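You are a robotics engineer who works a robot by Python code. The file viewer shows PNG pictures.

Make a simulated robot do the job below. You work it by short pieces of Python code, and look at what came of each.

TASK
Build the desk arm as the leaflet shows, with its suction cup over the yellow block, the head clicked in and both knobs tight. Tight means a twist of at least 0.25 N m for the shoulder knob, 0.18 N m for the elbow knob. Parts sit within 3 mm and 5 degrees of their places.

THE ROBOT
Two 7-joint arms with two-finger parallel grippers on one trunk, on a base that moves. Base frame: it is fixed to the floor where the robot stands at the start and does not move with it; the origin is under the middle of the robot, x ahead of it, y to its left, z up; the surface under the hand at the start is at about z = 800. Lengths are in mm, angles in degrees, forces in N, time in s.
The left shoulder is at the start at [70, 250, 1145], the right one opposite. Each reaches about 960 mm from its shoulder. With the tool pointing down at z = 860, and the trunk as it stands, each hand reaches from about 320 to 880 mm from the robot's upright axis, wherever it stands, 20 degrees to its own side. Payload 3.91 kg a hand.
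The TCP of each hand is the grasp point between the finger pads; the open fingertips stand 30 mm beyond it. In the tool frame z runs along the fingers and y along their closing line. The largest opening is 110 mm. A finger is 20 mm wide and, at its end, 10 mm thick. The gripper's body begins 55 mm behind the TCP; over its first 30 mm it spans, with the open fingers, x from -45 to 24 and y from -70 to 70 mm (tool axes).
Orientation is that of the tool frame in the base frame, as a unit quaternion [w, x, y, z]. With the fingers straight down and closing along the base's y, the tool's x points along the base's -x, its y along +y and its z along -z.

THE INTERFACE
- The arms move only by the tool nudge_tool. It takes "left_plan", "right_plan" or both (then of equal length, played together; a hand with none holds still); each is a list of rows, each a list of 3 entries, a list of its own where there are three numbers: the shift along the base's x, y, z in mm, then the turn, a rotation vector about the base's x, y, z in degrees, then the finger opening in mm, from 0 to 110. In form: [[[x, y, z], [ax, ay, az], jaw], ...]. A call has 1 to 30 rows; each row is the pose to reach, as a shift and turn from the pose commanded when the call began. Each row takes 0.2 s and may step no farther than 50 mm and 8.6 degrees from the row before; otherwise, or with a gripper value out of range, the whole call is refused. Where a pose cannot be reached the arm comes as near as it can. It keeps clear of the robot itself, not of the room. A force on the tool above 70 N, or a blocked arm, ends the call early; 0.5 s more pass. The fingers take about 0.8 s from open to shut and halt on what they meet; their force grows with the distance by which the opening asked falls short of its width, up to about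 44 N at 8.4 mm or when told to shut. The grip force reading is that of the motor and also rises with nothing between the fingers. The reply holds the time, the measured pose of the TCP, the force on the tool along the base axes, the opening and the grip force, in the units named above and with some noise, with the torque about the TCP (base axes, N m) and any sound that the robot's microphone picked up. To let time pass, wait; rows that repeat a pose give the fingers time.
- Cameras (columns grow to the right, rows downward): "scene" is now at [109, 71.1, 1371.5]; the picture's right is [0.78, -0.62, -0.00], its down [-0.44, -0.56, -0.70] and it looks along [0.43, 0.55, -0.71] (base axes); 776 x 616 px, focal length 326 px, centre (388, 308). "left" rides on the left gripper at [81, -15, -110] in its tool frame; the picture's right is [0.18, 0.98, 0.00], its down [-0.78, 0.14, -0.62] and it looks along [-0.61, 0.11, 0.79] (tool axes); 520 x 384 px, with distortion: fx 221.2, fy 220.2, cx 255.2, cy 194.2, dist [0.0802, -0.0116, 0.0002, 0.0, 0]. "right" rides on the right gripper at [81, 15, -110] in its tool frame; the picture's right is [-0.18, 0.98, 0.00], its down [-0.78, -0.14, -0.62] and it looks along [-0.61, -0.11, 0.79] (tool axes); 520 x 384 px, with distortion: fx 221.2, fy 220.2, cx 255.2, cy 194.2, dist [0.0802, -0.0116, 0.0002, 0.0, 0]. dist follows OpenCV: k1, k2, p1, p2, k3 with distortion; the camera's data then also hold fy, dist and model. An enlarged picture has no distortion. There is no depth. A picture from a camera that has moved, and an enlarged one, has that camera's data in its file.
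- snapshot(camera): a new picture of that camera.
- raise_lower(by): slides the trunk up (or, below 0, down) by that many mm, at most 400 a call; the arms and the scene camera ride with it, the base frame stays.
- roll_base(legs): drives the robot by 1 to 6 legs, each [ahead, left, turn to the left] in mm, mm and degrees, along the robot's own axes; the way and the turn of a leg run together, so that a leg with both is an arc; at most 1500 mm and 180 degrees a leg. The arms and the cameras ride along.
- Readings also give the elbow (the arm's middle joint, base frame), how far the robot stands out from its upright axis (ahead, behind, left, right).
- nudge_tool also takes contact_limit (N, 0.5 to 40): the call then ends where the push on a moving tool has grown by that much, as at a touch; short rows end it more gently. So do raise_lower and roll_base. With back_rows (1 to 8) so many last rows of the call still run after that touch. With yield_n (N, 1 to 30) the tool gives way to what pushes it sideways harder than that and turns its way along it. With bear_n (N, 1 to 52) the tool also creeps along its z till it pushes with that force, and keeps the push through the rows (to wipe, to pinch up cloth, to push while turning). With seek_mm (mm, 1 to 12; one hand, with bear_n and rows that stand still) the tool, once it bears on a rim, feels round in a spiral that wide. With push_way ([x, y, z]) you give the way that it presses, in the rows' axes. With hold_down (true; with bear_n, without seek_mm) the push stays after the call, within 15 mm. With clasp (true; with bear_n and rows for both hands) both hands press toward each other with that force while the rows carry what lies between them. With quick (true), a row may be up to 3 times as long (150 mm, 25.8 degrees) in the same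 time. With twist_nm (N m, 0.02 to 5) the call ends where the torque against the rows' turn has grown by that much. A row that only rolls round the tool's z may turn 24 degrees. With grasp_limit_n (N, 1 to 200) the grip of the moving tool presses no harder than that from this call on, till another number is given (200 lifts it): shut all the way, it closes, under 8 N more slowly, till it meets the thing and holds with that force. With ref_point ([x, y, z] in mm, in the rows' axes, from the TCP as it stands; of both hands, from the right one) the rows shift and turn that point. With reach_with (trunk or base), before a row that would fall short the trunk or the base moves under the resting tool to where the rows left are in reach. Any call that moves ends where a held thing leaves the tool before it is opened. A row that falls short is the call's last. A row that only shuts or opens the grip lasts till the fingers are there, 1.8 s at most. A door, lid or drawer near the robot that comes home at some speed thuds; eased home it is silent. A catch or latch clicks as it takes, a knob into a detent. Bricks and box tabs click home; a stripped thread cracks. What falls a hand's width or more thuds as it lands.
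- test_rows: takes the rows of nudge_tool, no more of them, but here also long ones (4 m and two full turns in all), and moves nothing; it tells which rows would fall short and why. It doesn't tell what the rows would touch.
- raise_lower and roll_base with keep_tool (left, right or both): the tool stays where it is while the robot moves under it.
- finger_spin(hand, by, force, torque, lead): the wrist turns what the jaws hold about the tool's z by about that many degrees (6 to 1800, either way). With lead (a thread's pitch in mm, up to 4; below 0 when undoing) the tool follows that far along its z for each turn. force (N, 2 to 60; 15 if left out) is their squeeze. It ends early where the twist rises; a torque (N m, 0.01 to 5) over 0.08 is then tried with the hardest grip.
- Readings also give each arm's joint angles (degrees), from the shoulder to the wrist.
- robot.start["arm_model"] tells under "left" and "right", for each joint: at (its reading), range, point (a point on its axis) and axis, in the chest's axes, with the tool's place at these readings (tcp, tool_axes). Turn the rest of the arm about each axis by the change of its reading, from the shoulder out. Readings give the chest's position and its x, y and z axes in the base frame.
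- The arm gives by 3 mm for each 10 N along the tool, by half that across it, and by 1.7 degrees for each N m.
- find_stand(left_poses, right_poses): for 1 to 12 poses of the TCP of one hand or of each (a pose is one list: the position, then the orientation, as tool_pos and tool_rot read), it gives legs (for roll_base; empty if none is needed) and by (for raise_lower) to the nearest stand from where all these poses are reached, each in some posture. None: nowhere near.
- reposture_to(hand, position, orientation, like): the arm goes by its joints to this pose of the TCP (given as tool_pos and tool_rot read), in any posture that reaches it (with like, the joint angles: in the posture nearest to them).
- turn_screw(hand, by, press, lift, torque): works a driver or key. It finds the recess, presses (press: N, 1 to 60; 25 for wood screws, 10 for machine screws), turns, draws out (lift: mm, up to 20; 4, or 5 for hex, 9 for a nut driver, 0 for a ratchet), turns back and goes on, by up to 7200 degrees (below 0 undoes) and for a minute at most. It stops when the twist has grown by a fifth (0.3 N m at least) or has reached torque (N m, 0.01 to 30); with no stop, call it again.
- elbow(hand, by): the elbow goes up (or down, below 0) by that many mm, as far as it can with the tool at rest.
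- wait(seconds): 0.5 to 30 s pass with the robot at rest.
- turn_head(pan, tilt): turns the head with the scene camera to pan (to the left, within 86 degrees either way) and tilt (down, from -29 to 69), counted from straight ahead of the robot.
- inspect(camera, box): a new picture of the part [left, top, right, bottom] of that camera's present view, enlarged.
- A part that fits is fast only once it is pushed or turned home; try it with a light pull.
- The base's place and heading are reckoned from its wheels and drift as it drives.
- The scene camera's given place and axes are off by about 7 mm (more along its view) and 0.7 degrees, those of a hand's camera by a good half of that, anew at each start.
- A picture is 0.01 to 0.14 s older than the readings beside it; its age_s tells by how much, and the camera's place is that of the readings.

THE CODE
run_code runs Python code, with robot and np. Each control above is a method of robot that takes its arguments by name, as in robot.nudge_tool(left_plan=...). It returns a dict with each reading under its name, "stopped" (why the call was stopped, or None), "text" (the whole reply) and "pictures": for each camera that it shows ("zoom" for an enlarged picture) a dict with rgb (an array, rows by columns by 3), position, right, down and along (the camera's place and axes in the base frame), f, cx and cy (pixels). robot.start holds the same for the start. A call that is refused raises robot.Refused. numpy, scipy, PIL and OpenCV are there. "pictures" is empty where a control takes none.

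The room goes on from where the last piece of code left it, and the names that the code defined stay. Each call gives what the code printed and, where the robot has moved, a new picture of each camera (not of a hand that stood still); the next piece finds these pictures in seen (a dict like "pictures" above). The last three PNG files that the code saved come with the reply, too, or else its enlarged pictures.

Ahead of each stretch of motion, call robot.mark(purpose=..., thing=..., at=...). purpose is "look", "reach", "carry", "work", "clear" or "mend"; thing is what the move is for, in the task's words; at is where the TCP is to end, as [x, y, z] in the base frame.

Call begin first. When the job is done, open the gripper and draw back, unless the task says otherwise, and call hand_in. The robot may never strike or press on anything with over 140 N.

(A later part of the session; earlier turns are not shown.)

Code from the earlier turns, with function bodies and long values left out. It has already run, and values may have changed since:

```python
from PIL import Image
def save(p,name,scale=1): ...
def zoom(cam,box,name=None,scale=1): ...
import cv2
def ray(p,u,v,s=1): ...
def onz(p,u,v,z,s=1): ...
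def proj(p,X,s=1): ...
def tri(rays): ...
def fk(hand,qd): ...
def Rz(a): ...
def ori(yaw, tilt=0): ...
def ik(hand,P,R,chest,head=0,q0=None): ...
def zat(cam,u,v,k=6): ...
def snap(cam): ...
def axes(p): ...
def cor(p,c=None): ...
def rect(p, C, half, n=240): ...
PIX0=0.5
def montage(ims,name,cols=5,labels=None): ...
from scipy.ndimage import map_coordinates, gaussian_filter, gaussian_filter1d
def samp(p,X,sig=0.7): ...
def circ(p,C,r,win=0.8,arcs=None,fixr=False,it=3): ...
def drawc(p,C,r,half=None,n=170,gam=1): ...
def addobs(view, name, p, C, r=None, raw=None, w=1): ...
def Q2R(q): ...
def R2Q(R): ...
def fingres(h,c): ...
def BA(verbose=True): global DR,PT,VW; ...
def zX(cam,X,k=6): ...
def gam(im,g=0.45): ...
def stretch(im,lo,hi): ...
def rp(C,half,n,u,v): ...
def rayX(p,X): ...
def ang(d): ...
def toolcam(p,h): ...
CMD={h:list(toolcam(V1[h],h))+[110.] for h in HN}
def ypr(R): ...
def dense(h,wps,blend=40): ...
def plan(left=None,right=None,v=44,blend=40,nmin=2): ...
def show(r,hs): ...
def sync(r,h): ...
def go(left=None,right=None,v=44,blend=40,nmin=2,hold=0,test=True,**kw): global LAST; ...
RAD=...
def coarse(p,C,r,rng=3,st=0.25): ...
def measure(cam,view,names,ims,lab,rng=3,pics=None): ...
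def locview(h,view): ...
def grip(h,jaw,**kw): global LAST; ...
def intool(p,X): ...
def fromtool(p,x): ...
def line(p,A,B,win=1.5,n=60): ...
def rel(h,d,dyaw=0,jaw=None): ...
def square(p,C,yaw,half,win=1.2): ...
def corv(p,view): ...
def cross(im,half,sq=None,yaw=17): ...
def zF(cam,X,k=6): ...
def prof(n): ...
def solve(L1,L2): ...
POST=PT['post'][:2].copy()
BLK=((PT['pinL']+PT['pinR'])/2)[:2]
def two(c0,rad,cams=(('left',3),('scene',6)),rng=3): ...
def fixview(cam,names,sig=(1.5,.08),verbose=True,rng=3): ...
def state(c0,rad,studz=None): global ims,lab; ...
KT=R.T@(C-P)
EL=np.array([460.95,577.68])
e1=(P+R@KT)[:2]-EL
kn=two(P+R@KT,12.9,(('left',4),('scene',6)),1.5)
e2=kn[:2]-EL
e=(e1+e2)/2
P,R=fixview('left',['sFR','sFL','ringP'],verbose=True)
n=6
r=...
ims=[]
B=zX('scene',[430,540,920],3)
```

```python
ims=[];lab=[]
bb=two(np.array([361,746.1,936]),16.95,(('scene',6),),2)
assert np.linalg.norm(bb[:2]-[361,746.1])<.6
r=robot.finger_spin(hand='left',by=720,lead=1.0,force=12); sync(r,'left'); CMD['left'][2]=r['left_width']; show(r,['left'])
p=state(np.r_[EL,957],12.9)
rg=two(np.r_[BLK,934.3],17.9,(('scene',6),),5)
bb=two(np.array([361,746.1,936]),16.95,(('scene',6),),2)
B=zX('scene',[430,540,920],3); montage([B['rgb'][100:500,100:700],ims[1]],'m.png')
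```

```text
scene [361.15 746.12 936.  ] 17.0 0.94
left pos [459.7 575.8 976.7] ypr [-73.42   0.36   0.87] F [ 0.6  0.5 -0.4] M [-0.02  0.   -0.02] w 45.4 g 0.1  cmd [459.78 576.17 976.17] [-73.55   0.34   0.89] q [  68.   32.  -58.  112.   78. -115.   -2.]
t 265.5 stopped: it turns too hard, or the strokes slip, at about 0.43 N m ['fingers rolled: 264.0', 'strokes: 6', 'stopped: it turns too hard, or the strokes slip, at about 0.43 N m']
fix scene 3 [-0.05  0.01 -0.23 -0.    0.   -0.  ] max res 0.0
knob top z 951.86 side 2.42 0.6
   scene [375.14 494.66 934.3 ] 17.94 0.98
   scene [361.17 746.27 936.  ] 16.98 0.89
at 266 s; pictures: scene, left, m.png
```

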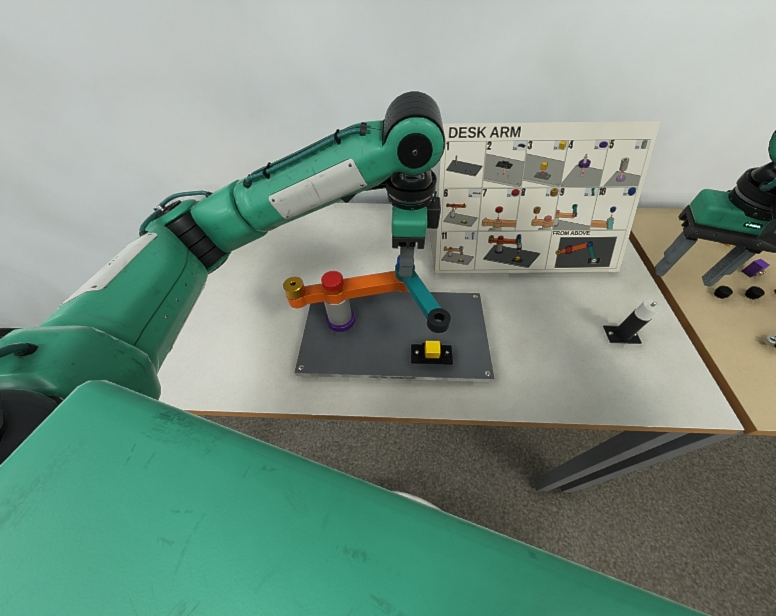

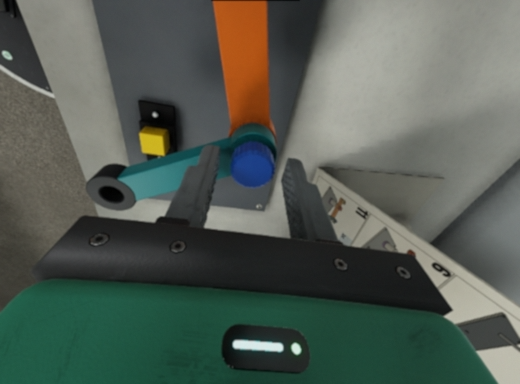

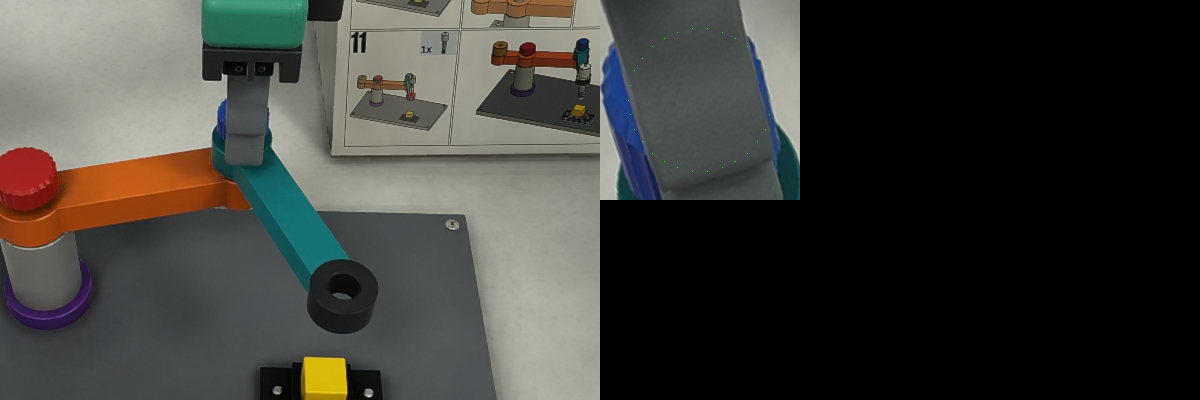

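```python
ims=[];lab=[]
P,R=fixview('left',['sFR','pinL']); fixview('scene',['sNR','sFR','sNL','pinL','pinR'],verbose=False)
SK=two(np.r_[BLK,934.3],17.9,(('left',4),('scene',6)),2)
kb=two(np.r_[EL,957.5],12.9,(('left',4),),2)
for cam in('left','scene'):
    B=zF(cam,[*BLK,840]); print('block',square(B,[*BLK,842.2],17,12.4)[0])
print('socket-block',SK[:2]-BLK)
a=zF('left',SK,5); h=zX('right',PT['head']-[0,0,15],5); s=zF('scene',PT['head']-[0,0,20]); lf=zoom('scene',[488,232,548,272])
montage([gam(a['rgb'],.45),h['rgb'],s['rgb'][115:500,130:650],cv2.resize(lf['rgb'],(520,413),interpolation=cv2.INTER_AREA)[:385]],'m.png',2)
```

```text
left sFR [-0.52 -0.58] 4.82 1.0
   left pinL [-0.54 -0.67] 2.1 1.0
fix left 2 [ 0.71 -0.27 -0.18 -0.01  0.    0.02] max res 0.01
   tool [460.29 576.78 976.16] [-73.56   0.34   0.91] read [459.78 576.17 976.17]
fix scene 4 [-0.12 -0.01 -0.23 -0.    0.01 -0.  ] max res 0.03
   left [374.2  493.91 934.3 ] 17.79 0.78
   scene [375.14 494.69 934.3 ] 17.94 0.98
  tri [374.5  494.68 935.1 ] [0.06 0.06]
   left [460.46 577.79 957.5 ] 12.81 0.66
block [374.92 494.99 842.2 ]
block [375.07 494.98 842.2 ]
socket-block [-0.56  0.07]
at 266 s; pictures: m.png
```

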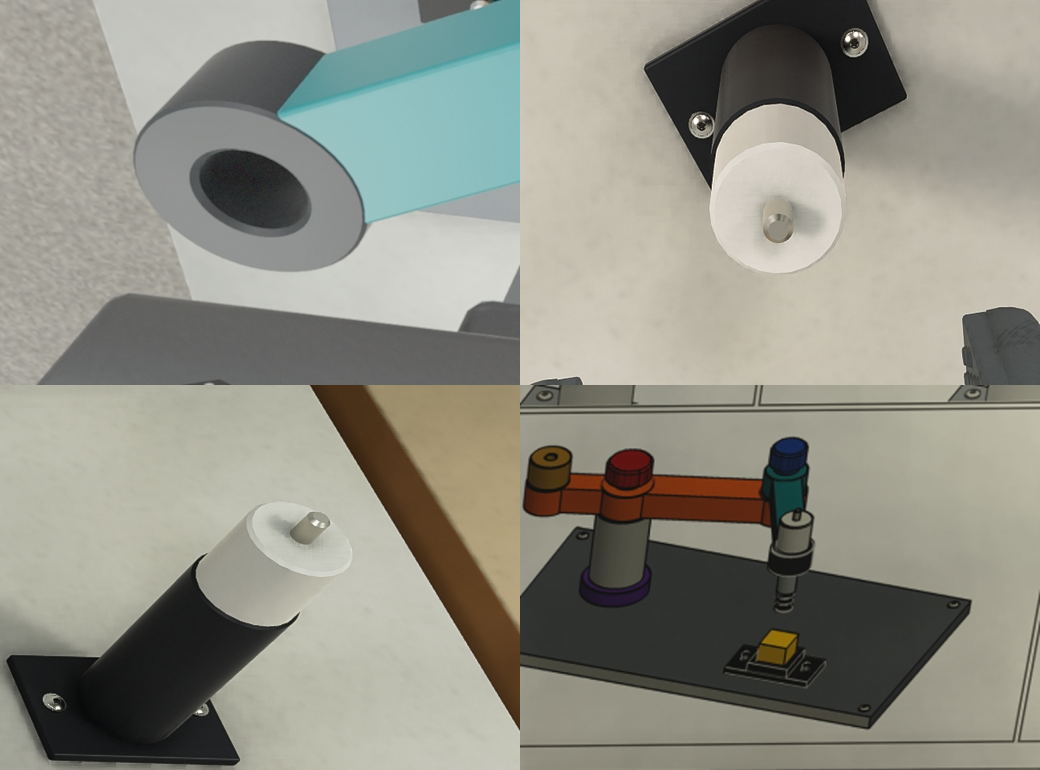

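```python
CMD['left'][0]=P
P,R=fixview('right',['head','stL'],verbose=False); CMD['right'][0]=P
HD3=PT['head'].copy(); h=zF('right',HD3-[0,0,15],5); a0=ang(h['position']-HD3)
for z in(868,870,872,874): print(z,circ(h,np.r_[HD3[:2],z],14,1.2,arcs=[(a0-50,a0+50)],fixr=True)[0]-np.r_[HD3[:2],z])
robot.mark(purpose='reach',thing='suction head (step 11)',at=[*HD3[:2],906])
r=go(left=[rel('left',[0,0,55]),([390,770,1060],ori(-85,-25))],right=[([*HD3[:2],906],ori(0),46)],blend=30,v=36)
ims=[];lab=[]
P,R=fixview('right',['head','stL'],verbose=True); print(HD3-P)
s=zX('scene',HD3-[0,0,10]); h=zX('right',HD3-[0,0,15],3)
montage([h['rgb'],s['rgb'][115:500,130:650]],'m.png',2)
```

```text
fix right 2 [ 0.76  0.24 -0.17  0.01 -0.01 -0.02] max res 0.02
   tool [ 549.93  150.12 1000.1 ] [-0.11  0.19  0.07] read [549.73 149.4  999.83]
868 [ 0.39 -0.08  0.  ]
870 [-0.18  0.01  0.  ]
872 [-0.73  0.1   0.  ]
874 [-1.29  0.19  0.  ]
left pos [ 388.9  773.7 1060. ] ypr [-84.48 -24.95   0.19] F [0.  0.3 0.4] M [ 0.01 -0.03  0.  ] w 45.4 g 0.1  cmd [ 390.  770. 1060.] [-85. -25.   0.] q [ 74.  77. -56. 120. 112. -88. -39.]
right pos [546.6 149.5 905.9] ypr [-0.34  0.    0.23] F [ 0.4 -0.3  0. ] M [ 0.05  0.01 -0.01] w 45.4 g 0.1  cmd [548.7  150.47 906.  ] [0. 0. 0.] q [  86.   51.  -90.   97.  -93.   87. -134.]
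t 268.1 stopped: None ["left joints allow a turn about the tool's z of: [130.0, -210.0]", "right joints allow a turn about the tool's z of: [300.0, -30.0]"]
   right head [ 0.98 -0.25] 13.01 0.88
   right stL [ 0.84 -0.13] 3.63 1.0
fix right 2 [ 0.08 -0.81  0.03  0.01 -0.01 -0.01] max res 0.01
   tool [547.35 150.71 906.53] [-0.07  0.07  0.16] read [547.96 150.53 907.07]
[  1.35  -0.24 -10.77]
at 268 s; pictures: scene, right, left, m.png
```

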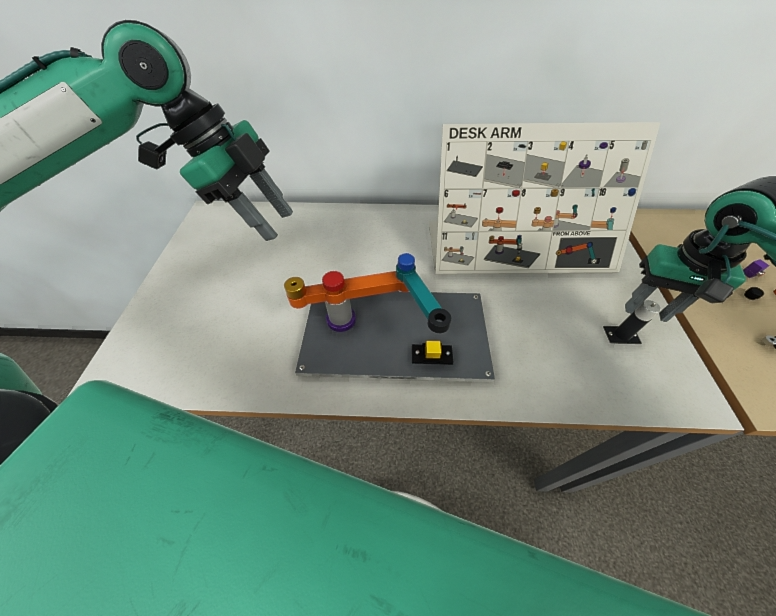

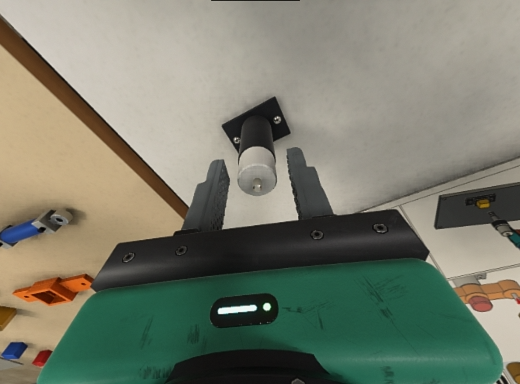

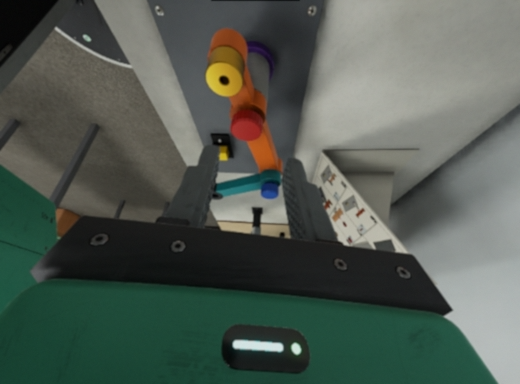

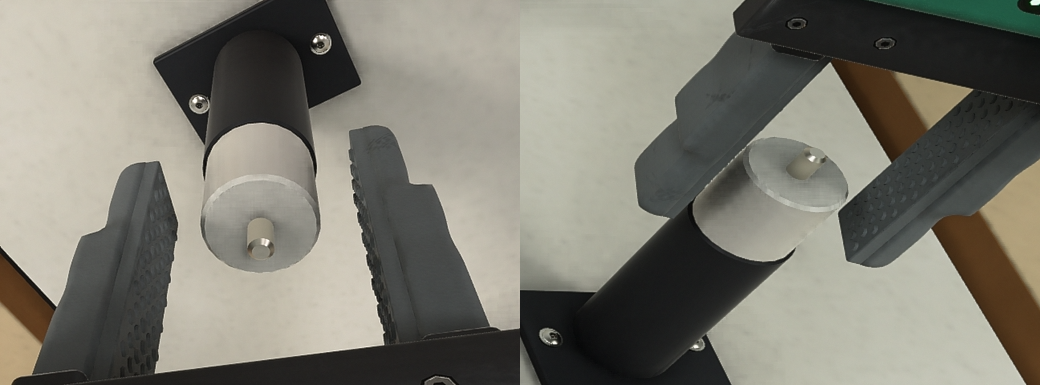

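```python
d=[1.2,-.2,-1.5]
r=robot.nudge_tool(right_plan=[[d,[0,0,0],38],[d,[0,0,0],0]],grasp_limit_n=200); CMD['right'][2]=0; show(r,['right'])
ims=[];lab=[]
P,R=fixview('right',['stL'],sig=(1,.05),verbose=False); C=two(HD3,13,(('right',4),),2); HT=R.T@(C-P); print(HT); CMD['right'][0]=P
assert r['right_grasp_force']>30 and 25<r['right_width']<30
Tg=np.r_[SK[:2],1042]-R@HT
robot.mark(purpose='carry',thing='suction head (step 11)',at=(Tg-[0,0,80]).tolist())
r=go(right=[rel('right',[0,0,145]),(Tg+[20,-40,22],),(Tg,)],blend=50,v=36)
B=zX('scene',[*BLK,985],4); h=zX('right',[*BLK,985],2.5); montage([B['rgb'][60:560,130:650],h['rgb']],'m.png')
```

```text
right pos [547.1 149.8 904.5] ypr [-0.34  0.12  0.23] F [0.  0.  2.1] M [0.02 0.   0.03] w 26.5 g 43.9  cmd [548.7  150.47 906.  ] [0. 0. 0.] q [  86.   50.  -90.   96.  -93.   87. -134.]
t 268.8 stopped: None ["right joints allow a turn about the tool's z of: [300.0, -30.0]"]
fix right 1 [-0.5  -0.76 -0.19  0.01 -0.   -0.  ] max res 0.01
   tool [549.27 150.22 906.32] [-0.02  0.22  0.22] read [550.09 150.6  906.65]
   right [549.64 150.01 895.76] 13.03 0.87
[-0.41 -0.25 10.55]
right pos [ 372.9  493.9 1050.3] ypr [-0.34  0.11  0.11] F [-0.3 -1.1 -0.6] M [-0.03  0.04 -0.01] w 26.5 g 43.7  cmd [ 374.12  494.89 1052.56] [0. 0. 0.] q [100.  13. -85. 108. -78.  94. -83.]
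t 273.6 stopped: None ["right joints allow a turn about the tool's z of: [310.0, -90.0]"]
at 274 s; pictures: scene, right, m.png
```

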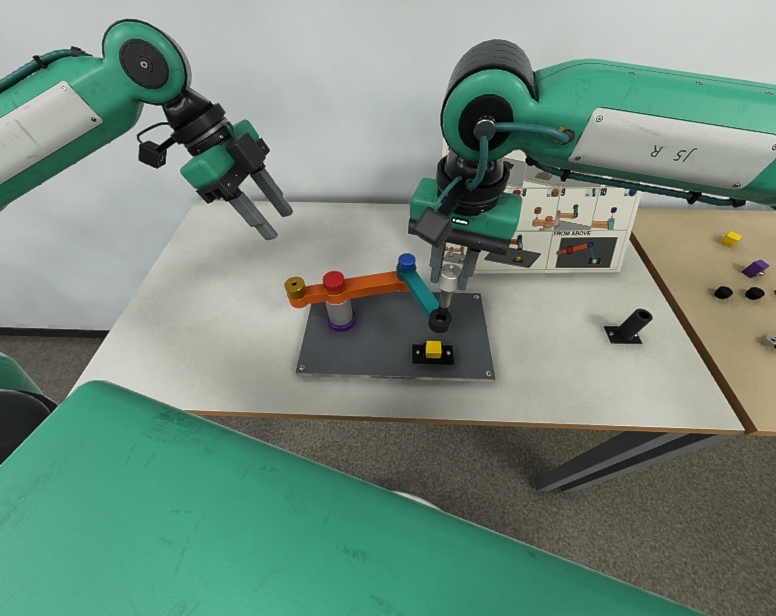

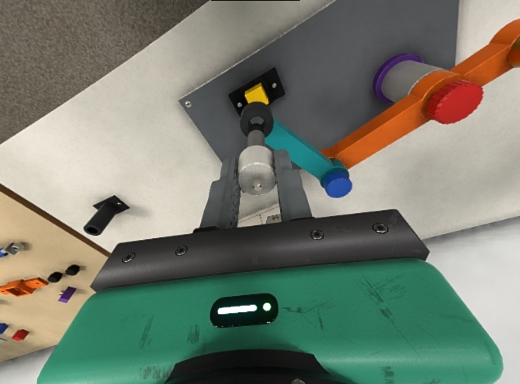

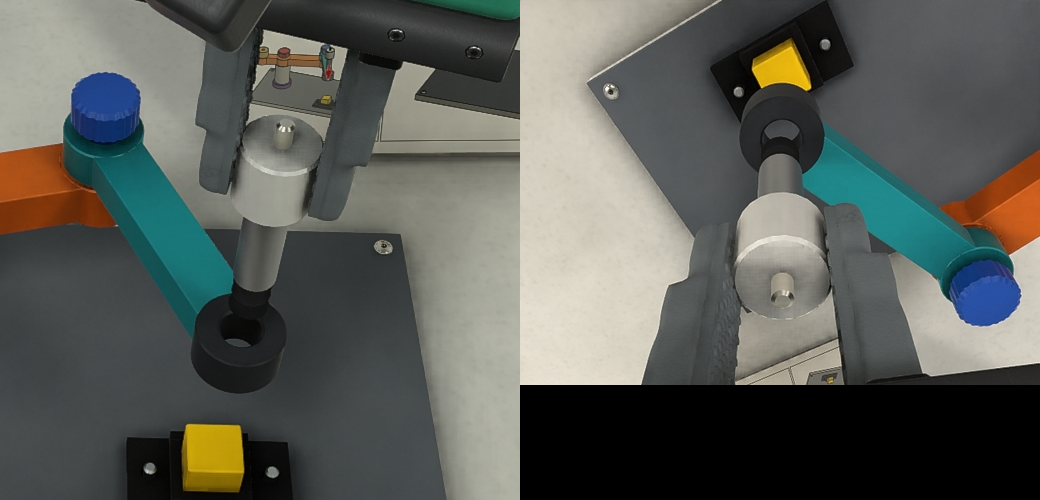

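```python
ims=[];lab=[]
PT['socket']=SK.copy(); RAD['socket']=17.92
P,R=fixview('right',['sNR','pinL','pinR','socket']); fixview('scene',['sNR','sFR','sNL','pinL','pinR','socket']); fixview('left',['sNL','sFL','pinL'])
ct=P+R@HT; print('cap',ct,ct[:2]-SK[:2]); two(ct,13,(('right',4),('scene',6)),2)
def side(p,C,hw=25,z0=-30,z1=110,res=.2):
    d=np.array(C,float)-p['position']; d[2]=0; d/=np.linalg.norm(d); rt=np.array([d[1],-d[0],0])
    s=np.arange(-hw,hw,res); z=np.arange(z1,z0,-res); X=np.array(C)+s[None,:,None]*rt+z[:,None,None]*np.array([0,0,1.])
    uv=proj(p,X.reshape(-1,3)).reshape(len(z),len(s),2).astype(np.float32)-PIX0
    return cv2.remap(np.asarray(p['rgb']).astype(np.uint8),uv[...,0],uv[...,1],cv2.INTER_CUBIC),rt
def silh(p,C,z,rad,win=3):
    d=np.array(C,float)-p['position']; d[2]=0; d/=np.linalg.norm(d); rt=np.array([d[1],-d[0],0]); out=[]
    for sg in(-1,1):
        s=sg*rad+np.linspace(-win,win,121); I=samp(p,np.array(C)+s[None,:,None]*rt+(z+np.linspace(-2,2,9))[:,None,None]*np.array([0,0,1.])).mean(0)
        g=np.linalg.norm(gaussian_filter1d(I,2,axis=0,order=1,mode='nearest'),axis=1); out.append(s[g.argmax()])
    return round((out[0]+out[1])/2,2),round(out[1]-out[0],2)
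PV={c:zF(c,SK+[0,0,45],k) for c,k in(('scene',6),('right',3.5),('left',6))}
S=[]
for c,p in PV.items():
    im,rt=side(p,SK); im=gam(im,.55).copy(); im[::4,125]=(255,0,0); S.append(im); print(c,rt,[silh(p,SK,z,8) for z in(32,40,48,56)],silh(p,SK,90,14))
montage(S,'m.png')
```

```text
right sNR [0.9  0.76] 4.79 0.97
   right pinL [0.94 0.82] 2.0 1.0
   right pinR [0.93 0.83] 1.99 0.98
   right socket [1.34 0.52] 17.93 0.92
fix right 4 [-0.46 -1.51 -0.37 -0.12 -0.07 -0.05] max res 0.1
   tool [ 374.31  494.39 1050.9 ] [-0.13  0.04  0.04] read [ 375.6   494.78 1051.37]
   scene sNR [0.17 0.01] 4.82 0.97
   scene sFR [0.11 0.04] 4.85 0.92
   scene sNL [0.12 0.07] 4.8 0.99
   scene pinL [0.17 0.01] 2.04 0.95
   scene pinR [ 0.09 -0.07] 2.14 0.88
   scene socket [ 0.21 -0.07] 17.89 0.94
fix scene 6 [-0.38  0.21  0.04  0.01  0.03 -0.01] max res 0.05
   left sNL [-1.1  -2.03] 4.85 0.99
   left sFL [-0.67 -1.68] 4.82 1.0
   left pinL [-2.34  0.24] 1.49 0.75
fix left 2 [ 1.12 -1.08 -0.6   0.02 -0.01  0.05] max res 0.02
   tool [ 390.13  773.83 1059.21] [-84.77 -24.99   0.26] read [ 389.41  772.54 1060.02]
cap [ 374.72  494.14 1040.35] [ 0.22 -0.53]
   right [ 374.72  494.12 1040.35] 13.0 0.91
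   scene [ 374.9   494.21 1040.35] 12.95 0.9
  tri [ 374.35  494.18 1040.91] [0.01 0.01]
scene [ 0.07 -1.    0.  ] [(np.float64(0.88), np.float64(15.25)), (np.float64(0.73), np.float64(16.15)), (np.float64(0.67), np.float64(16.15)), (np.float64(0.67), np.float64(16.15))] (np.float64(-1.6), np.float64(25.8))
right [-0.16 -0.99  0.  ] [(np.float64(0.75), np.float64(16.1)), (np.float64(0.83), np.float64(16.15)), (np.float64(0.27), np.float64(17.15)), (np.float64(-0.03), np.float64(17.75))] (np.float64(0.15), np.float64(27.1))
left [-1.   -0.02  0.  ] [(np.float64(0.88), np.float64(14.25)), (np.float64(0.02), np.float64(15.15)), (np.float64(0.58), np.float64(16.65)), (np.float64(0.83), np.float64(17.15))] (np.float64(0.05), np.float64(22.5))
at 274 s; pictures: m.png
```

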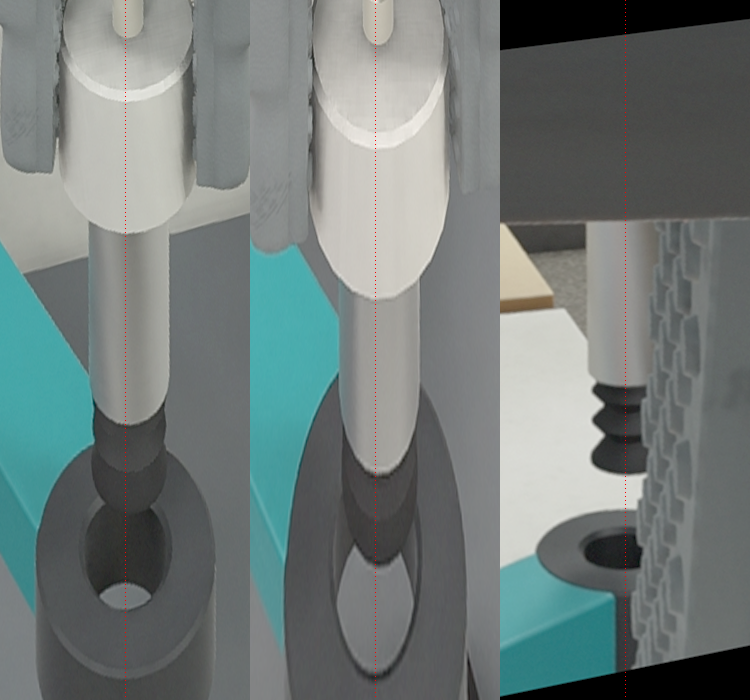

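```python
CMD['right'][0]=P
r=go(right=[rel('right',[.2,.72,-4]),rel('right',[.2,.72,-31])],v=6,blend=1,test=False,contact_limit=4)
P,R=fixview('right',['sNR','pinL','socket'],verbose=False); ct=P+R@HT; e=ct[:2]-SK[:2]+[-.5,-.2]; print(ct,e)
if not r['stopped'] and np.abs(e).max()<1.2:
    r=go(right=[rel('right',[-e[0],-e[1],-2]),rel('right',[-e[0],-e[1],SK[2]+26.2-ct[2]])],v=4,blend=.5,test=False,contact_limit=5)
P,R=fixview('right',['sNR','pinL','pinR'],verbose=False); ct=P+R@HT; print(ct,ct-SK-[0,0,26.2])
B=zX('scene',[*BLK,925],5); h=zX('left',[*BLK,925],6); montage([B['rgb'][60:560,130:650],h['rgb']],'m.png')
```

```text
right pos [ 373.6  495.7 1019. ] ypr [-0.23  0.    0.  ] F [ 0.2 -0.3 -0.3] M [-0.06 -0.06 -0.02] w 26.5 g 43.9  cmd [ 374.51  495.11 1019.9 ] [0. 0. 0.] q [ 98.  13. -87. 109. -81.  92. -83.]
t 275.6 stopped: None ["right joints allow a turn about the tool's z of: [300.0, -90.0]"]
fix right 3 [-1.07 -0.73 -0.63 -0.07 -0.03 -0.07] max res 0.06
   tool [ 374.4   496.1  1020.13] [-0.16 -0.05 -0.05] read [ 375.44  497.08 1019.98]
[ 374.82  495.84 1009.58] [-0.18  0.96]
right pos [372.9 495.7 971.4] ypr [-0.23  0.11  0.11] F [ 0.9 -1.3  1.5] M [-0.03 -0.02 -0.02] w 26.5 g 44.7  cmd [374.69 494.15 971.63] [0. 0. 0.] q [ 94.  13. -90. 110. -86.  89. -82.]
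t 279.1 stopped: None ["right joints allow a turn about the tool's z of: [290.0, -90.0]"]
fix right 3 [-1.31 -1.03 -0.86  0.01  0.   -0.04] max res 0.05
   tool [374.88 495.1  972.82] [-0.14  0.07  0.12] read [376.46 496.13 972.79]
[375.28 494.87 962.26] [0.79 0.19 0.96]
at 279 s; pictures: scene, right, m.png
```

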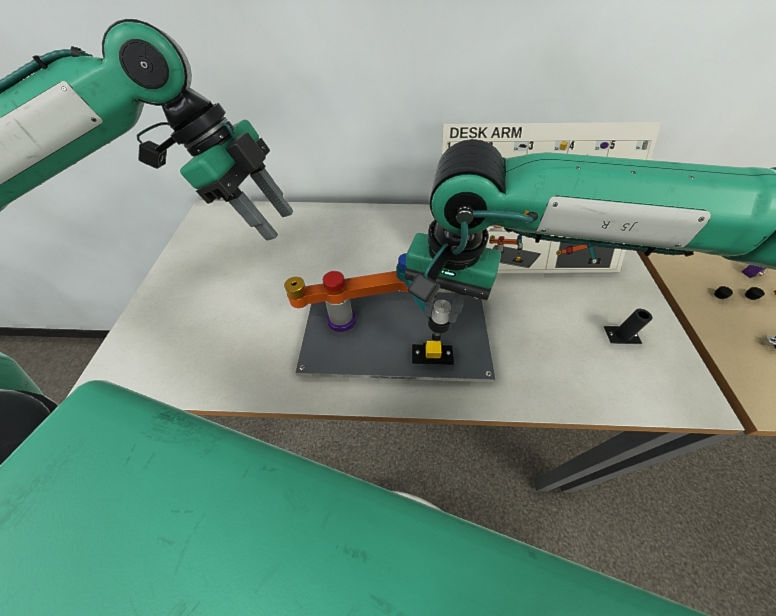

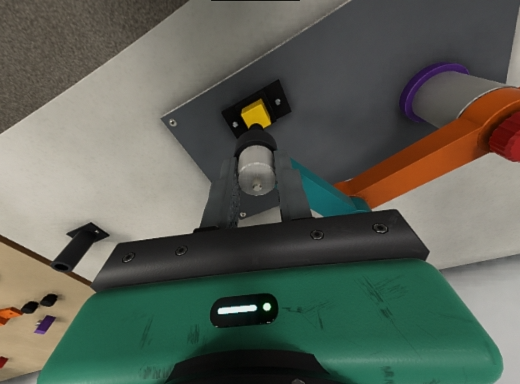

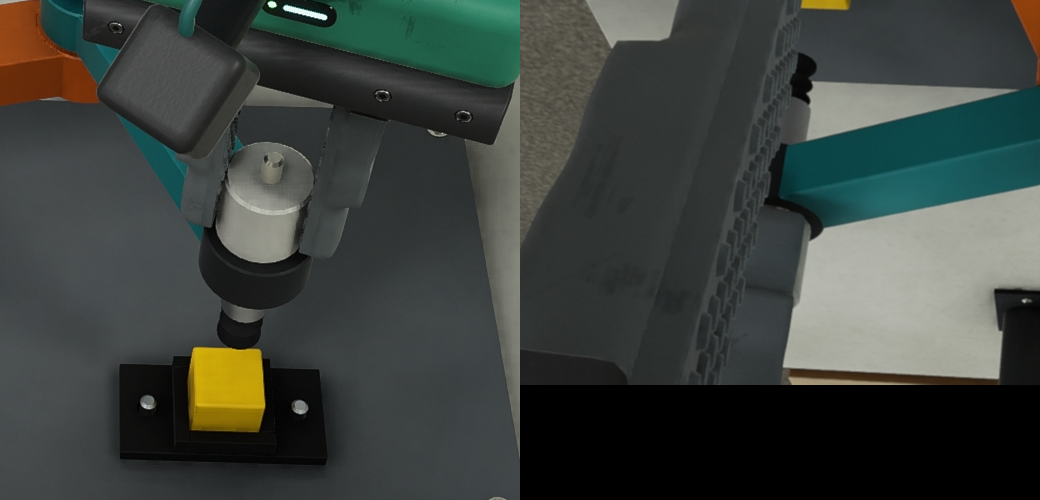

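```python
robot.mark(purpose='work',thing='suction head (step 11)',at=[*SK[:2],971])
pressed=0
r=robot.nudge_tool(right_plan=[[[0,0,-.5*(i+1)],[0,0,0],0] for i in range(10)],contact_limit=22); pressed+=5; show(r,['right'])
P,R=fixview('right',['sNR','pinL','pinR'],verbose=False); ct=P+R@HT; print(ct,ct-SK-[0,0,26.2])
B=zX('scene',[*BLK,925],5); montage([B['rgb'][60:560,130:650]],'m.png')
```

```text
right pos [374.1 495.  970.1] ypr [-0.23  0.    0.11] F [ 2.2 -2.2  8.9] M [ 0.01 -0.03  0.  ] w 26.5 g 44.0  cmd [374.69 494.15 971.63] [0. 0. 0.] q [ 94.  13. -91. 110. -86.  89. -82.]
t 281.2 stopped: None ["right joints allow a turn about the tool's z of: [290.0, -90.0]", 'heard: snap']
fix right 3 [-0.63 -0.55 -1.86  0.02 -0.02  0.02] max res 0.03
   tool [374.69 494.53 971.79] [-0.1  -0.1   0.27] read [376.4  494.91 970.7 ]
[375.12 494.32 961.24] [ 0.63 -0.35 -0.06]
at 281 s; pictures: scene, m.png
```

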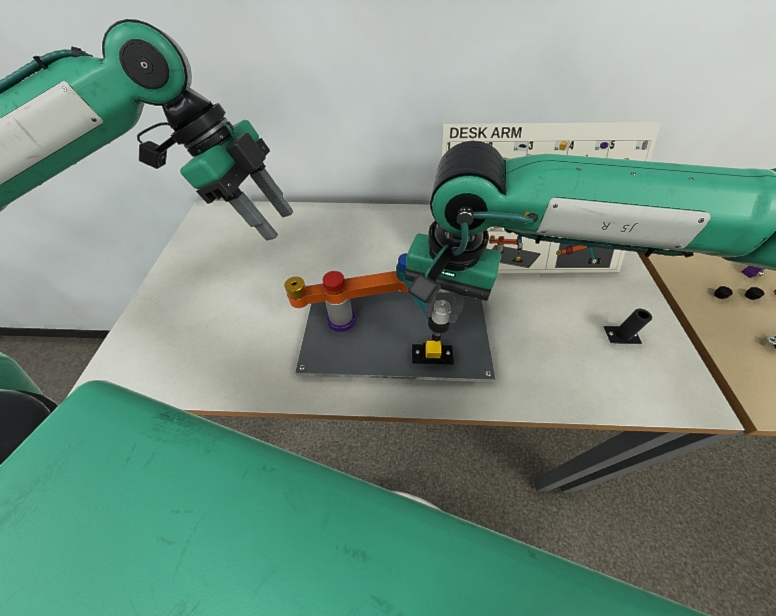

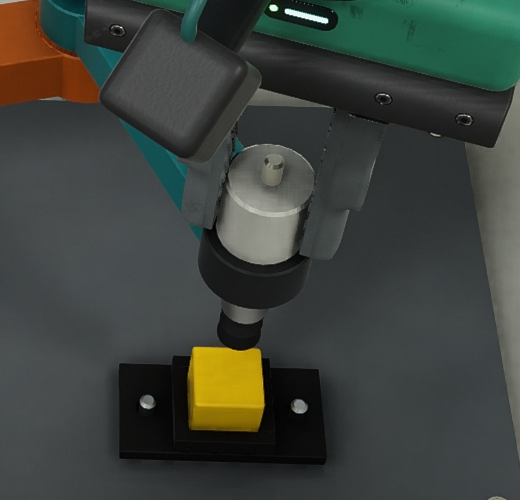

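```python
rows=[[[.3*min(1,(i+1)/4),-.3*min(1,(i+1)/4),z],[0,0,0],0] for i,z in enumerate([1,2,3,3.6,4.2,4.7,4.7,4.7,4.7])]
r=robot.nudge_tool(right_plan=rows); show(r,['right'])
P,R=fixview('right',['sNR','pinL','pinR'],verbose=False); ct=P+R@HT; print(ct,ct-SK-[0,0,26.2])
B=zX('scene',[*BLK,925],5); montage([B['rgb'][60:560,130:650]],'m.png')
```

```text
right pos [374.1 495.1 970.2] ypr [-0.23  0.11  0.11] F [-1.3 -2.9  0. ] M [ 0.04 -0.05 -0.02] w 26.4 g 43.9  cmd [374.69 494.15 971.63] [0. 0. 0.] q [ 94.  13. -90. 110. -86.  89. -82.]
t 283.1 stopped: None ["right joints allow a turn about the tool's z of: [290.0, -80.0]"]
fix right 3 [-0.7  -0.58 -1.9   0.02 -0.02  0.02] max res 0.04
   tool [374.78 494.58 971.9 ] [-0.09 -0.01  0.21] read [376.54 495.01 970.79]
[375.19 494.36 961.35] [ 0.7  -0.31  0.05]
at 283 s; pictures: scene, m.png
```

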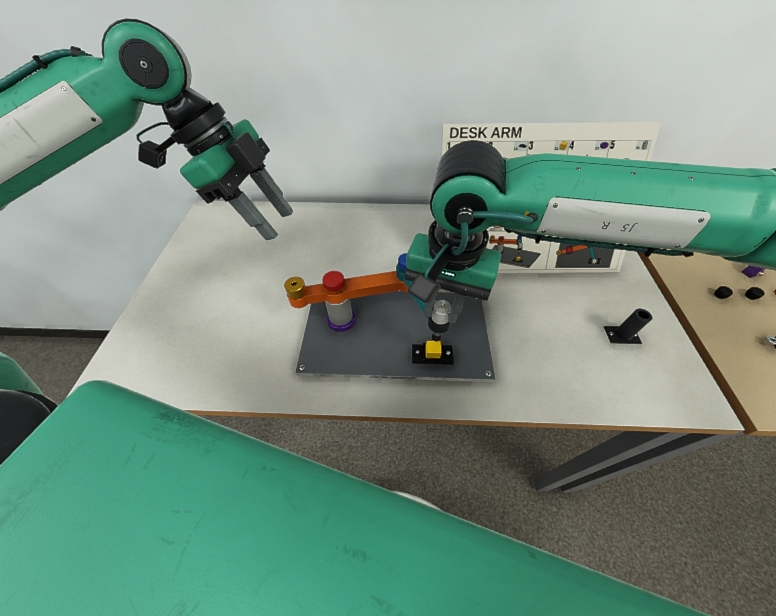

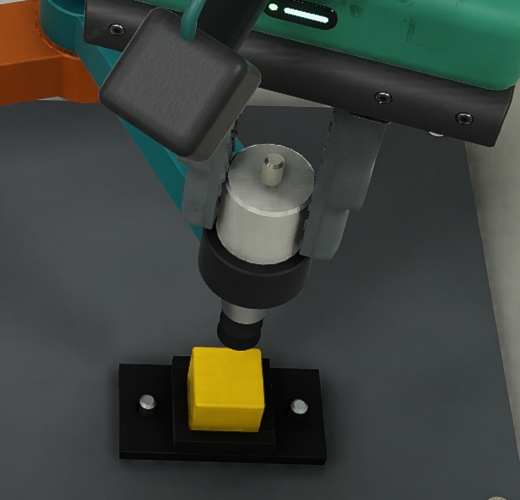

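```python
rows=[[[-.15*min(1,(i+1)/3),-.4*min(1,(i+1)/3),z],[0,0,0],0] for i,z in enumerate([.7,1.4,2,2,2,2])]
r=robot.nudge_tool(right_plan=rows); show(r,['right'])
P,R=fixview('right',['sNR','pinL','pinR'],verbose=False); ct=P+R@HT; print(ct,ct-SK-[0,0,26.2])
B=zX('scene',[*BLK,925],5); montage([B['rgb'][160:460,230:550]],'m.png')
```

```text
right pos [374.4 494.6 972.1] ypr [-0.23  0.11  0.11] F [0.7 1.  0. ] M [0.06 0.01 0.01] w 26.4 g 44.3  cmd [374.69 494.15 971.63] [0. 0. 0.] q [ 94.  13. -90. 110. -86.  89. -82.]
t 284.4 stopped: None ["right joints allow a turn about the tool's z of: [300.0, -90.0]", 'heard: pop']
fix right 3 [-1.06 -0.62 -1.54  0.01 -0.01 -0.02] max res 0.03
   tool [374.45 494.45 974.19] [-0.16  0.    0.18] read [376.08 495.24 973.37]
[374.86 494.22 963.63] [ 0.37 -0.45  2.33]
at 284 s; pictures: scene, m.png
```

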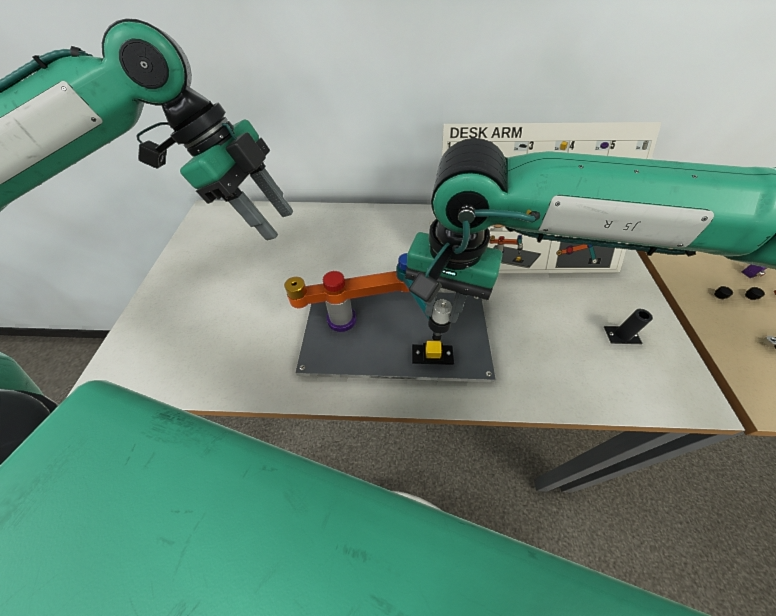

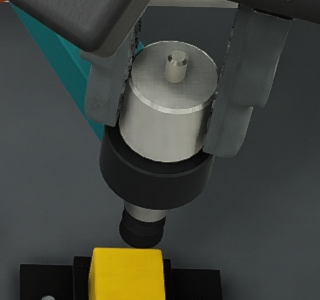

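```python
robot.mark(purpose='mend',thing='suction head (step 11)',at=[*SK[:2],971])
r=robot.nudge_tool(right_plan=[[[0,0,z],[0,0,0],0] for z in(2,6,9,10)]); show(r,['right'])
zs=[-2,-5,-8,-10,-11,-12,-13,-14,-15,-16,-17,-18,-19,-19.7,-19.7,-19.7]
r=robot.nudge_tool(right_plan=[[[0,.2,z],[0,0,0],0] for z in zs],contact_limit=24); show(r,['right'])
P,R=fixview('right',['sNR','pinL','pinR'],verbose=False); ct=P+R@HT; print(ct,ct-SK-[0,0,26.2])
B=zX('scene',[*BLK,925],5); montage([B['rgb'][160:460,230:550]],'m.png')
```

```text
right pos [373.5 494.1 982. ] ypr [-0.23  0.12  0.23] F [ 1.   2.4 -1.9] M [ 0.11 -0.07  0.01] w 26.4 g 44.1  cmd [374.69 494.15 971.63] [0. 0. 0.] q [ 95.  13. -90. 110. -85.  90. -83.]
t 285.6 stopped: None ["right joints allow a turn about the tool's z of: [300.0, -90.0]"]
right pos [374.  495.2 969.5] ypr [-0.23  0.    0.11] F [-1.4 -2.9 18.7] M [-0.01  0.03  0.02] w 26.4 g 44.1  cmd [374.69 494.15 971.63] [0. 0. 0.] q [ 94.  13. -90. 110. -86.  89. -83.]
t 288.9 stopped: None ["right joints allow a turn about the tool's z of: [290.0, -80.0]", 'heard: snap']
fix right 3 [-0.71 -1.07 -0.78  0.02 -0.02  0.04] max res 0.04
   tool [375.01 494.76 971.39] [-0.1   0.02  0.14] read [376.49 495.25 971.47]
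[375.42 494.53 960.84] [ 0.92 -0.15 -0.46]
at 289 s; pictures: scene, m.png
```

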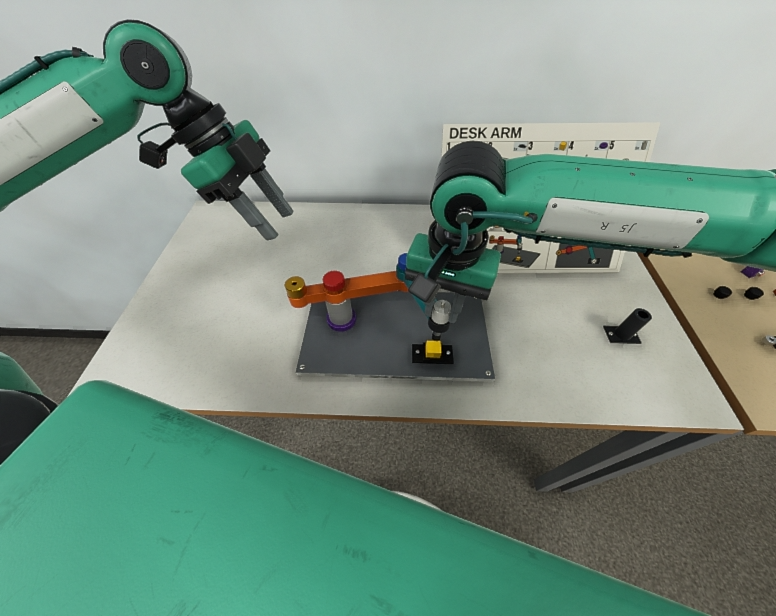

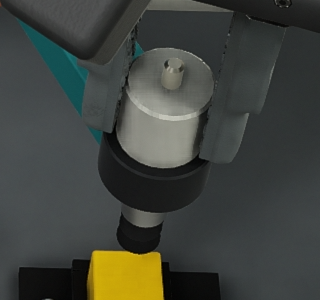

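```python
robot.mark(purpose='work',thing='suction head (step 11)',at=[*SK[:2],972])
zs=[1.5,3.5,5.5,7,7.8,8.3,8.6,8.6,8.6,8.6]
r=robot.nudge_tool(right_plan=[[[0,-.2,z],[0,0,0],0] for z in zs]); show(r,['right'])
P,R=fixview('right',['sNR','pinL','pinR'],verbose=False); ct=P+R@HT; print(ct-SK-[0,0,26.2])
if 'pop' not in r['text']:
    r=robot.nudge_tool(right_plan=[[[0,0,z],[0,0,0],0] for z in(.4,.8,1.1,1.1,1.1,1.1)]); show(r,['right'])
    P,R=fixview('right',['sNR','pinL','pinR'],verbose=False); ct=P+R@HT; print(ct-SK-[0,0,26.2])
B=zX('scene',[*BLK,925],5); montage([B['rgb'][160:460,230:550]],'m.png')
```

```text
right pos [374.1 495.3 969.8] ypr [-0.23  0.    0.11] F [ 0.5  3.1 -0.9] M [ 0.06 -0.01  0.05] w 26.4 g 43.9  cmd [374.69 494.15 971.63] [0. 0. 0.] q [ 94.  13. -90. 110. -86.  89. -82.]
t 291.0 stopped: None ["right joints allow a turn about the tool's z of: [290.0, -90.0]"]
fix right 3 [-0.7  -1.05 -0.79  0.02 -0.02  0.05] max res 0.05
   tool [375.05 494.79 971.66] [-0.09  0.06  0.14] read [376.52 495.27 971.72]
[ 0.96 -0.12 -0.19]
right pos [374.1 495.3 969.9] ypr [-0.23  0.11  0.11] F [ 1.5  3.6 -5.4] M [ 0.05 -0.05  0.03] w 26.4 g 43.9  cmd [374.69 494.15 971.63] [0. 0. 0.] q [ 94.  13. -90. 110. -86.  89. -82.]
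t 292.3 stopped: None ["right joints allow a turn about the tool's z of: [300.0, -90.0]"]
fix right 3 [-0.67 -1.03 -0.79  0.02 -0.02  0.05] max res 0.04
   tool [375.05 494.84 971.77] [-0.09  0.07  0.1 ] read [376.5  495.31 971.81]
[ 0.95 -0.07 -0.08]
at 292 s; pictures: scene, m.png
```

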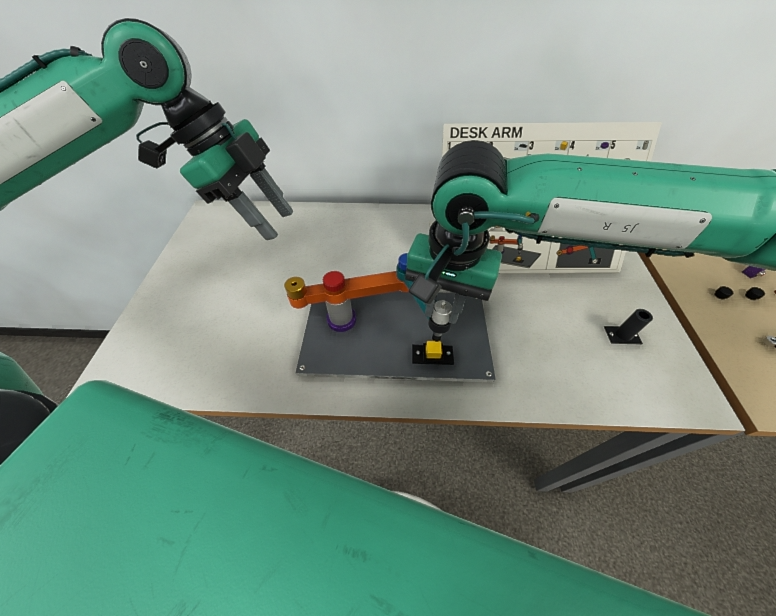

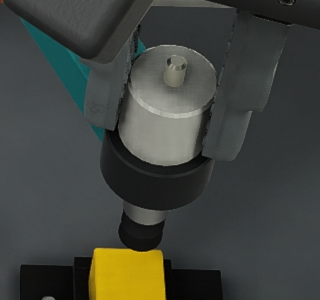

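```python
robot.mark(purpose='clear',thing='suction head (step 11)',at=[400,300,1080])
r=robot.nudge_tool(right_plan=[[[.1,.3,-1.5],[0,0,0],0],[[.1,.3,-1.5],[0,0,0],48]]); show(r,['right'])
assert r['right_width']>36
CMD['right']=[P,R,48]
r=go(right=[rel('right',[0,0,85]),([400,300,1080],None,70)],blend=40,v=36)
ims=[];lab=[]
fixview('scene',['sNR','sFR','sNL','pinL','pinR'],verbose=False); fixview('right',['sFR','stL'],verbose=False); fixview('left',['sNL','sFL'],verbose=False)
cap=two(np.r_[SK[:2],961.2],13,(('scene',6),),2); print('cap-block',cap[:2]-[375.0,495.0])
p=zF('scene',SK-[0,0,25]); print('shank below',silh(p,SK,-38,8,2),'cup',silh(p,SK,-59,7,2))
print('block',square(zF('scene',[*BLK,840]),[*BLK,842.2],17,12.4)[0])
bb=two(np.array([360.5,745.8,936.5]),16.95,(('left',6),('scene',6)),2)
rr=two(np.r_[POST,937.8],16.8,(('left',6),('scene',6)),2)
kb=two(np.r_[EL,957.3],12.9,(('left',6),('scene',6)),2); print('angles',ang(kb-rr),ang(cap-kb))
print(ypr(Q2R(r['left_tool_rot'])),r['left_width'])
Image.fromarray(zoom('scene',[275,225,505,400])['rgb']).resize((1164,924),Image.LANCZOS).save('fin.png')
```

```text
right pos [374.5 495.1 970.4] ypr [-0.23  0.11  0.11] F [-1.1 -0.3  0.1] M [-0.02 -0.01  0.02] w 48.3 g 0.0  cmd [374.69 494.15 971.63] [0. 0. 0.] q [ 94.  13. -90. 110. -86.  89. -82.]
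t 293.3 stopped: None ["right joints allow a turn about the tool's z of: [290.0, -90.0]"]
right pos [ 400.4  300.3 1079. ] ypr [-0.11  0.    0.11] F [0.1 0.4 0.6] M [0.03 0.02 0.  ] w 68.2 g 0.0  cmd [ 400.  300. 1080.] [-0.09  0.07  0.1 ] q [ 101.   41.  -81.  119.  -75.  100. -100.]
t 295.9 stopped: None ["right joints allow a turn about the tool's z of: [280.0, -70.0]"]
fix scene 5 [-0.12  0.18 -0.07  0.01  0.01 -0.  ] max res 0.03
fix right 2 [-0.39 -1.14 -2.04  0.05 -0.03  0.38] max res 0.05
   tool [ 399.45  298.75 1080.64] [-0.43 -0.03  0.39] read [ 401.75  298.78 1079.81]
fix left 2 [-0.36 -0.69  0.66  0.    0.   -0.01] max res 0.01
   tool [ 389.76  773.43 1059.36] [-84.78 -24.96   0.35] read [ 390.1   773.8  1060.25]
   scene [375.19 494.34 961.2 ] 13.32 0.72
cap-block [ 0.19 -0.66]
shank below (np.float64(0.08), np.float64(13.97)) cup (np.float64(0.03), np.float64(14.8))
block [375.05 494.96 842.2 ]
   left [360.46 745.4  936.5 ] 16.95 0.83
   scene [360.74 745.82 936.5 ] 16.99 0.97
  tri [360.49 745.62 936.81] [0.03 0.03]
   left [393.91 688.98 937.8 ] 16.81 0.54
   scene [393.97 688.78 937.8 ] 16.8 0.57
  tri [393.97 688.83 937.71] [0.06 0.06]
   left [460.74 577.49 957.3 ] 12.79 0.72
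   scene [461.14 577.59 957.3 ] 12.92 0.6
  tri [460.81 577.55 957.44] [0.14 0.14]
angles -59.01043528829632 -135.81915741676724
[-84.46 -25.03   0.1 ] 45.4
at 296 s; pictures: scene, right, fin.png
```

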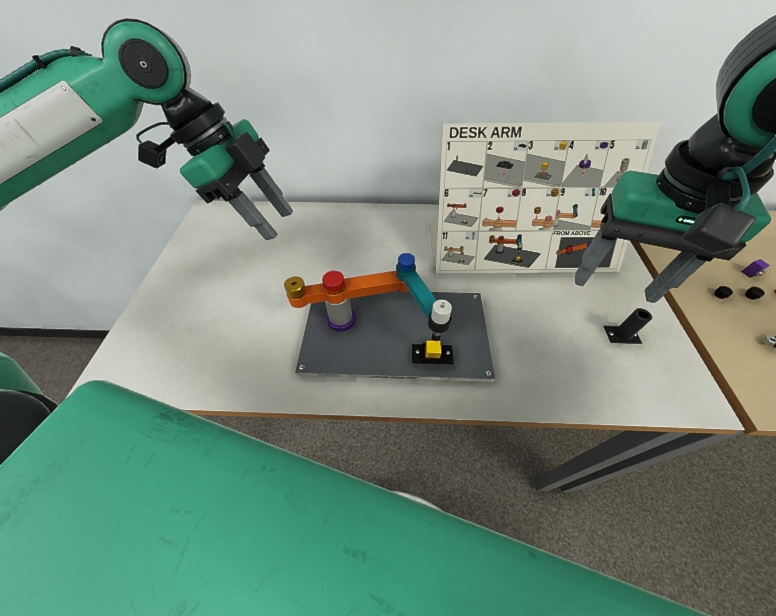

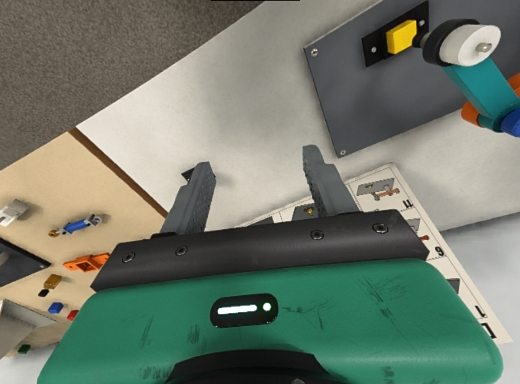

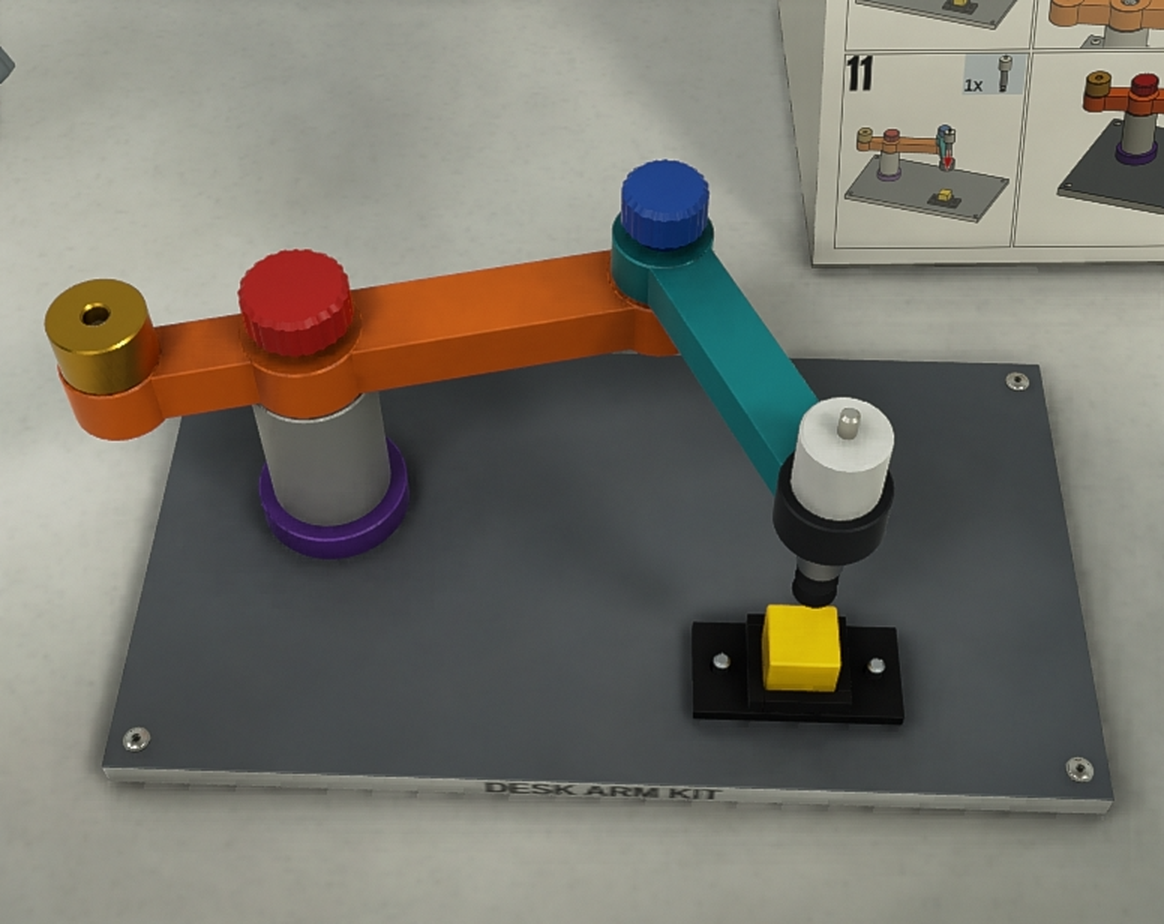

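```python
ims=[];lab=[]
fixview('right',['sFR','sNR','pinR'],verbose=False)
cap=two(np.r_[SK[:2],961.2],13,(('right',4),('scene',6)),2); print('cap-block',cap[:2]-[375.05,494.96],'gap',cap[2]-SK[2]-26.2)
Bc=np.array([375.05,494.96,842.2]); S=[]
for c,k in(('scene',5),('right',2.6)):
    p=zF(c,Bc+[0,0,60],k); im,rt=side(p,Bc,30,-25,140,.25); im=gam(im,.55).copy(); im[::4,120]=(255,0,0); S.append(im); print(c,rt,silh(p,Bc,33,7,2))
montage(S,'m.png')
```

```text
fix right 3 [ 0.23 -0.5  -0.35  0.    0.04 -0.04] max res 0.03
   tool [ 401.21  299.22 1079.78] [-0.05 -0.04  0.19] read [ 401.75  298.78 1079.81]
   right [374.79 495.18 961.2 ] 13.22 0.73
   scene [375.18 494.34 961.2 ] 13.32 0.71
  tri [374.47 494.32 962.21] [0.08 0.08]
cap-block [-0.58 -0.64] gap 0.9152518041940318
scene [ 0.08 -1.    0.  ] (np.float64(0.28), np.float64(14.9))
right [ 0.95 -0.31  0.  ] (np.float64(0.1), np.float64(14.4))
at 296 s; pictures: m.png
```

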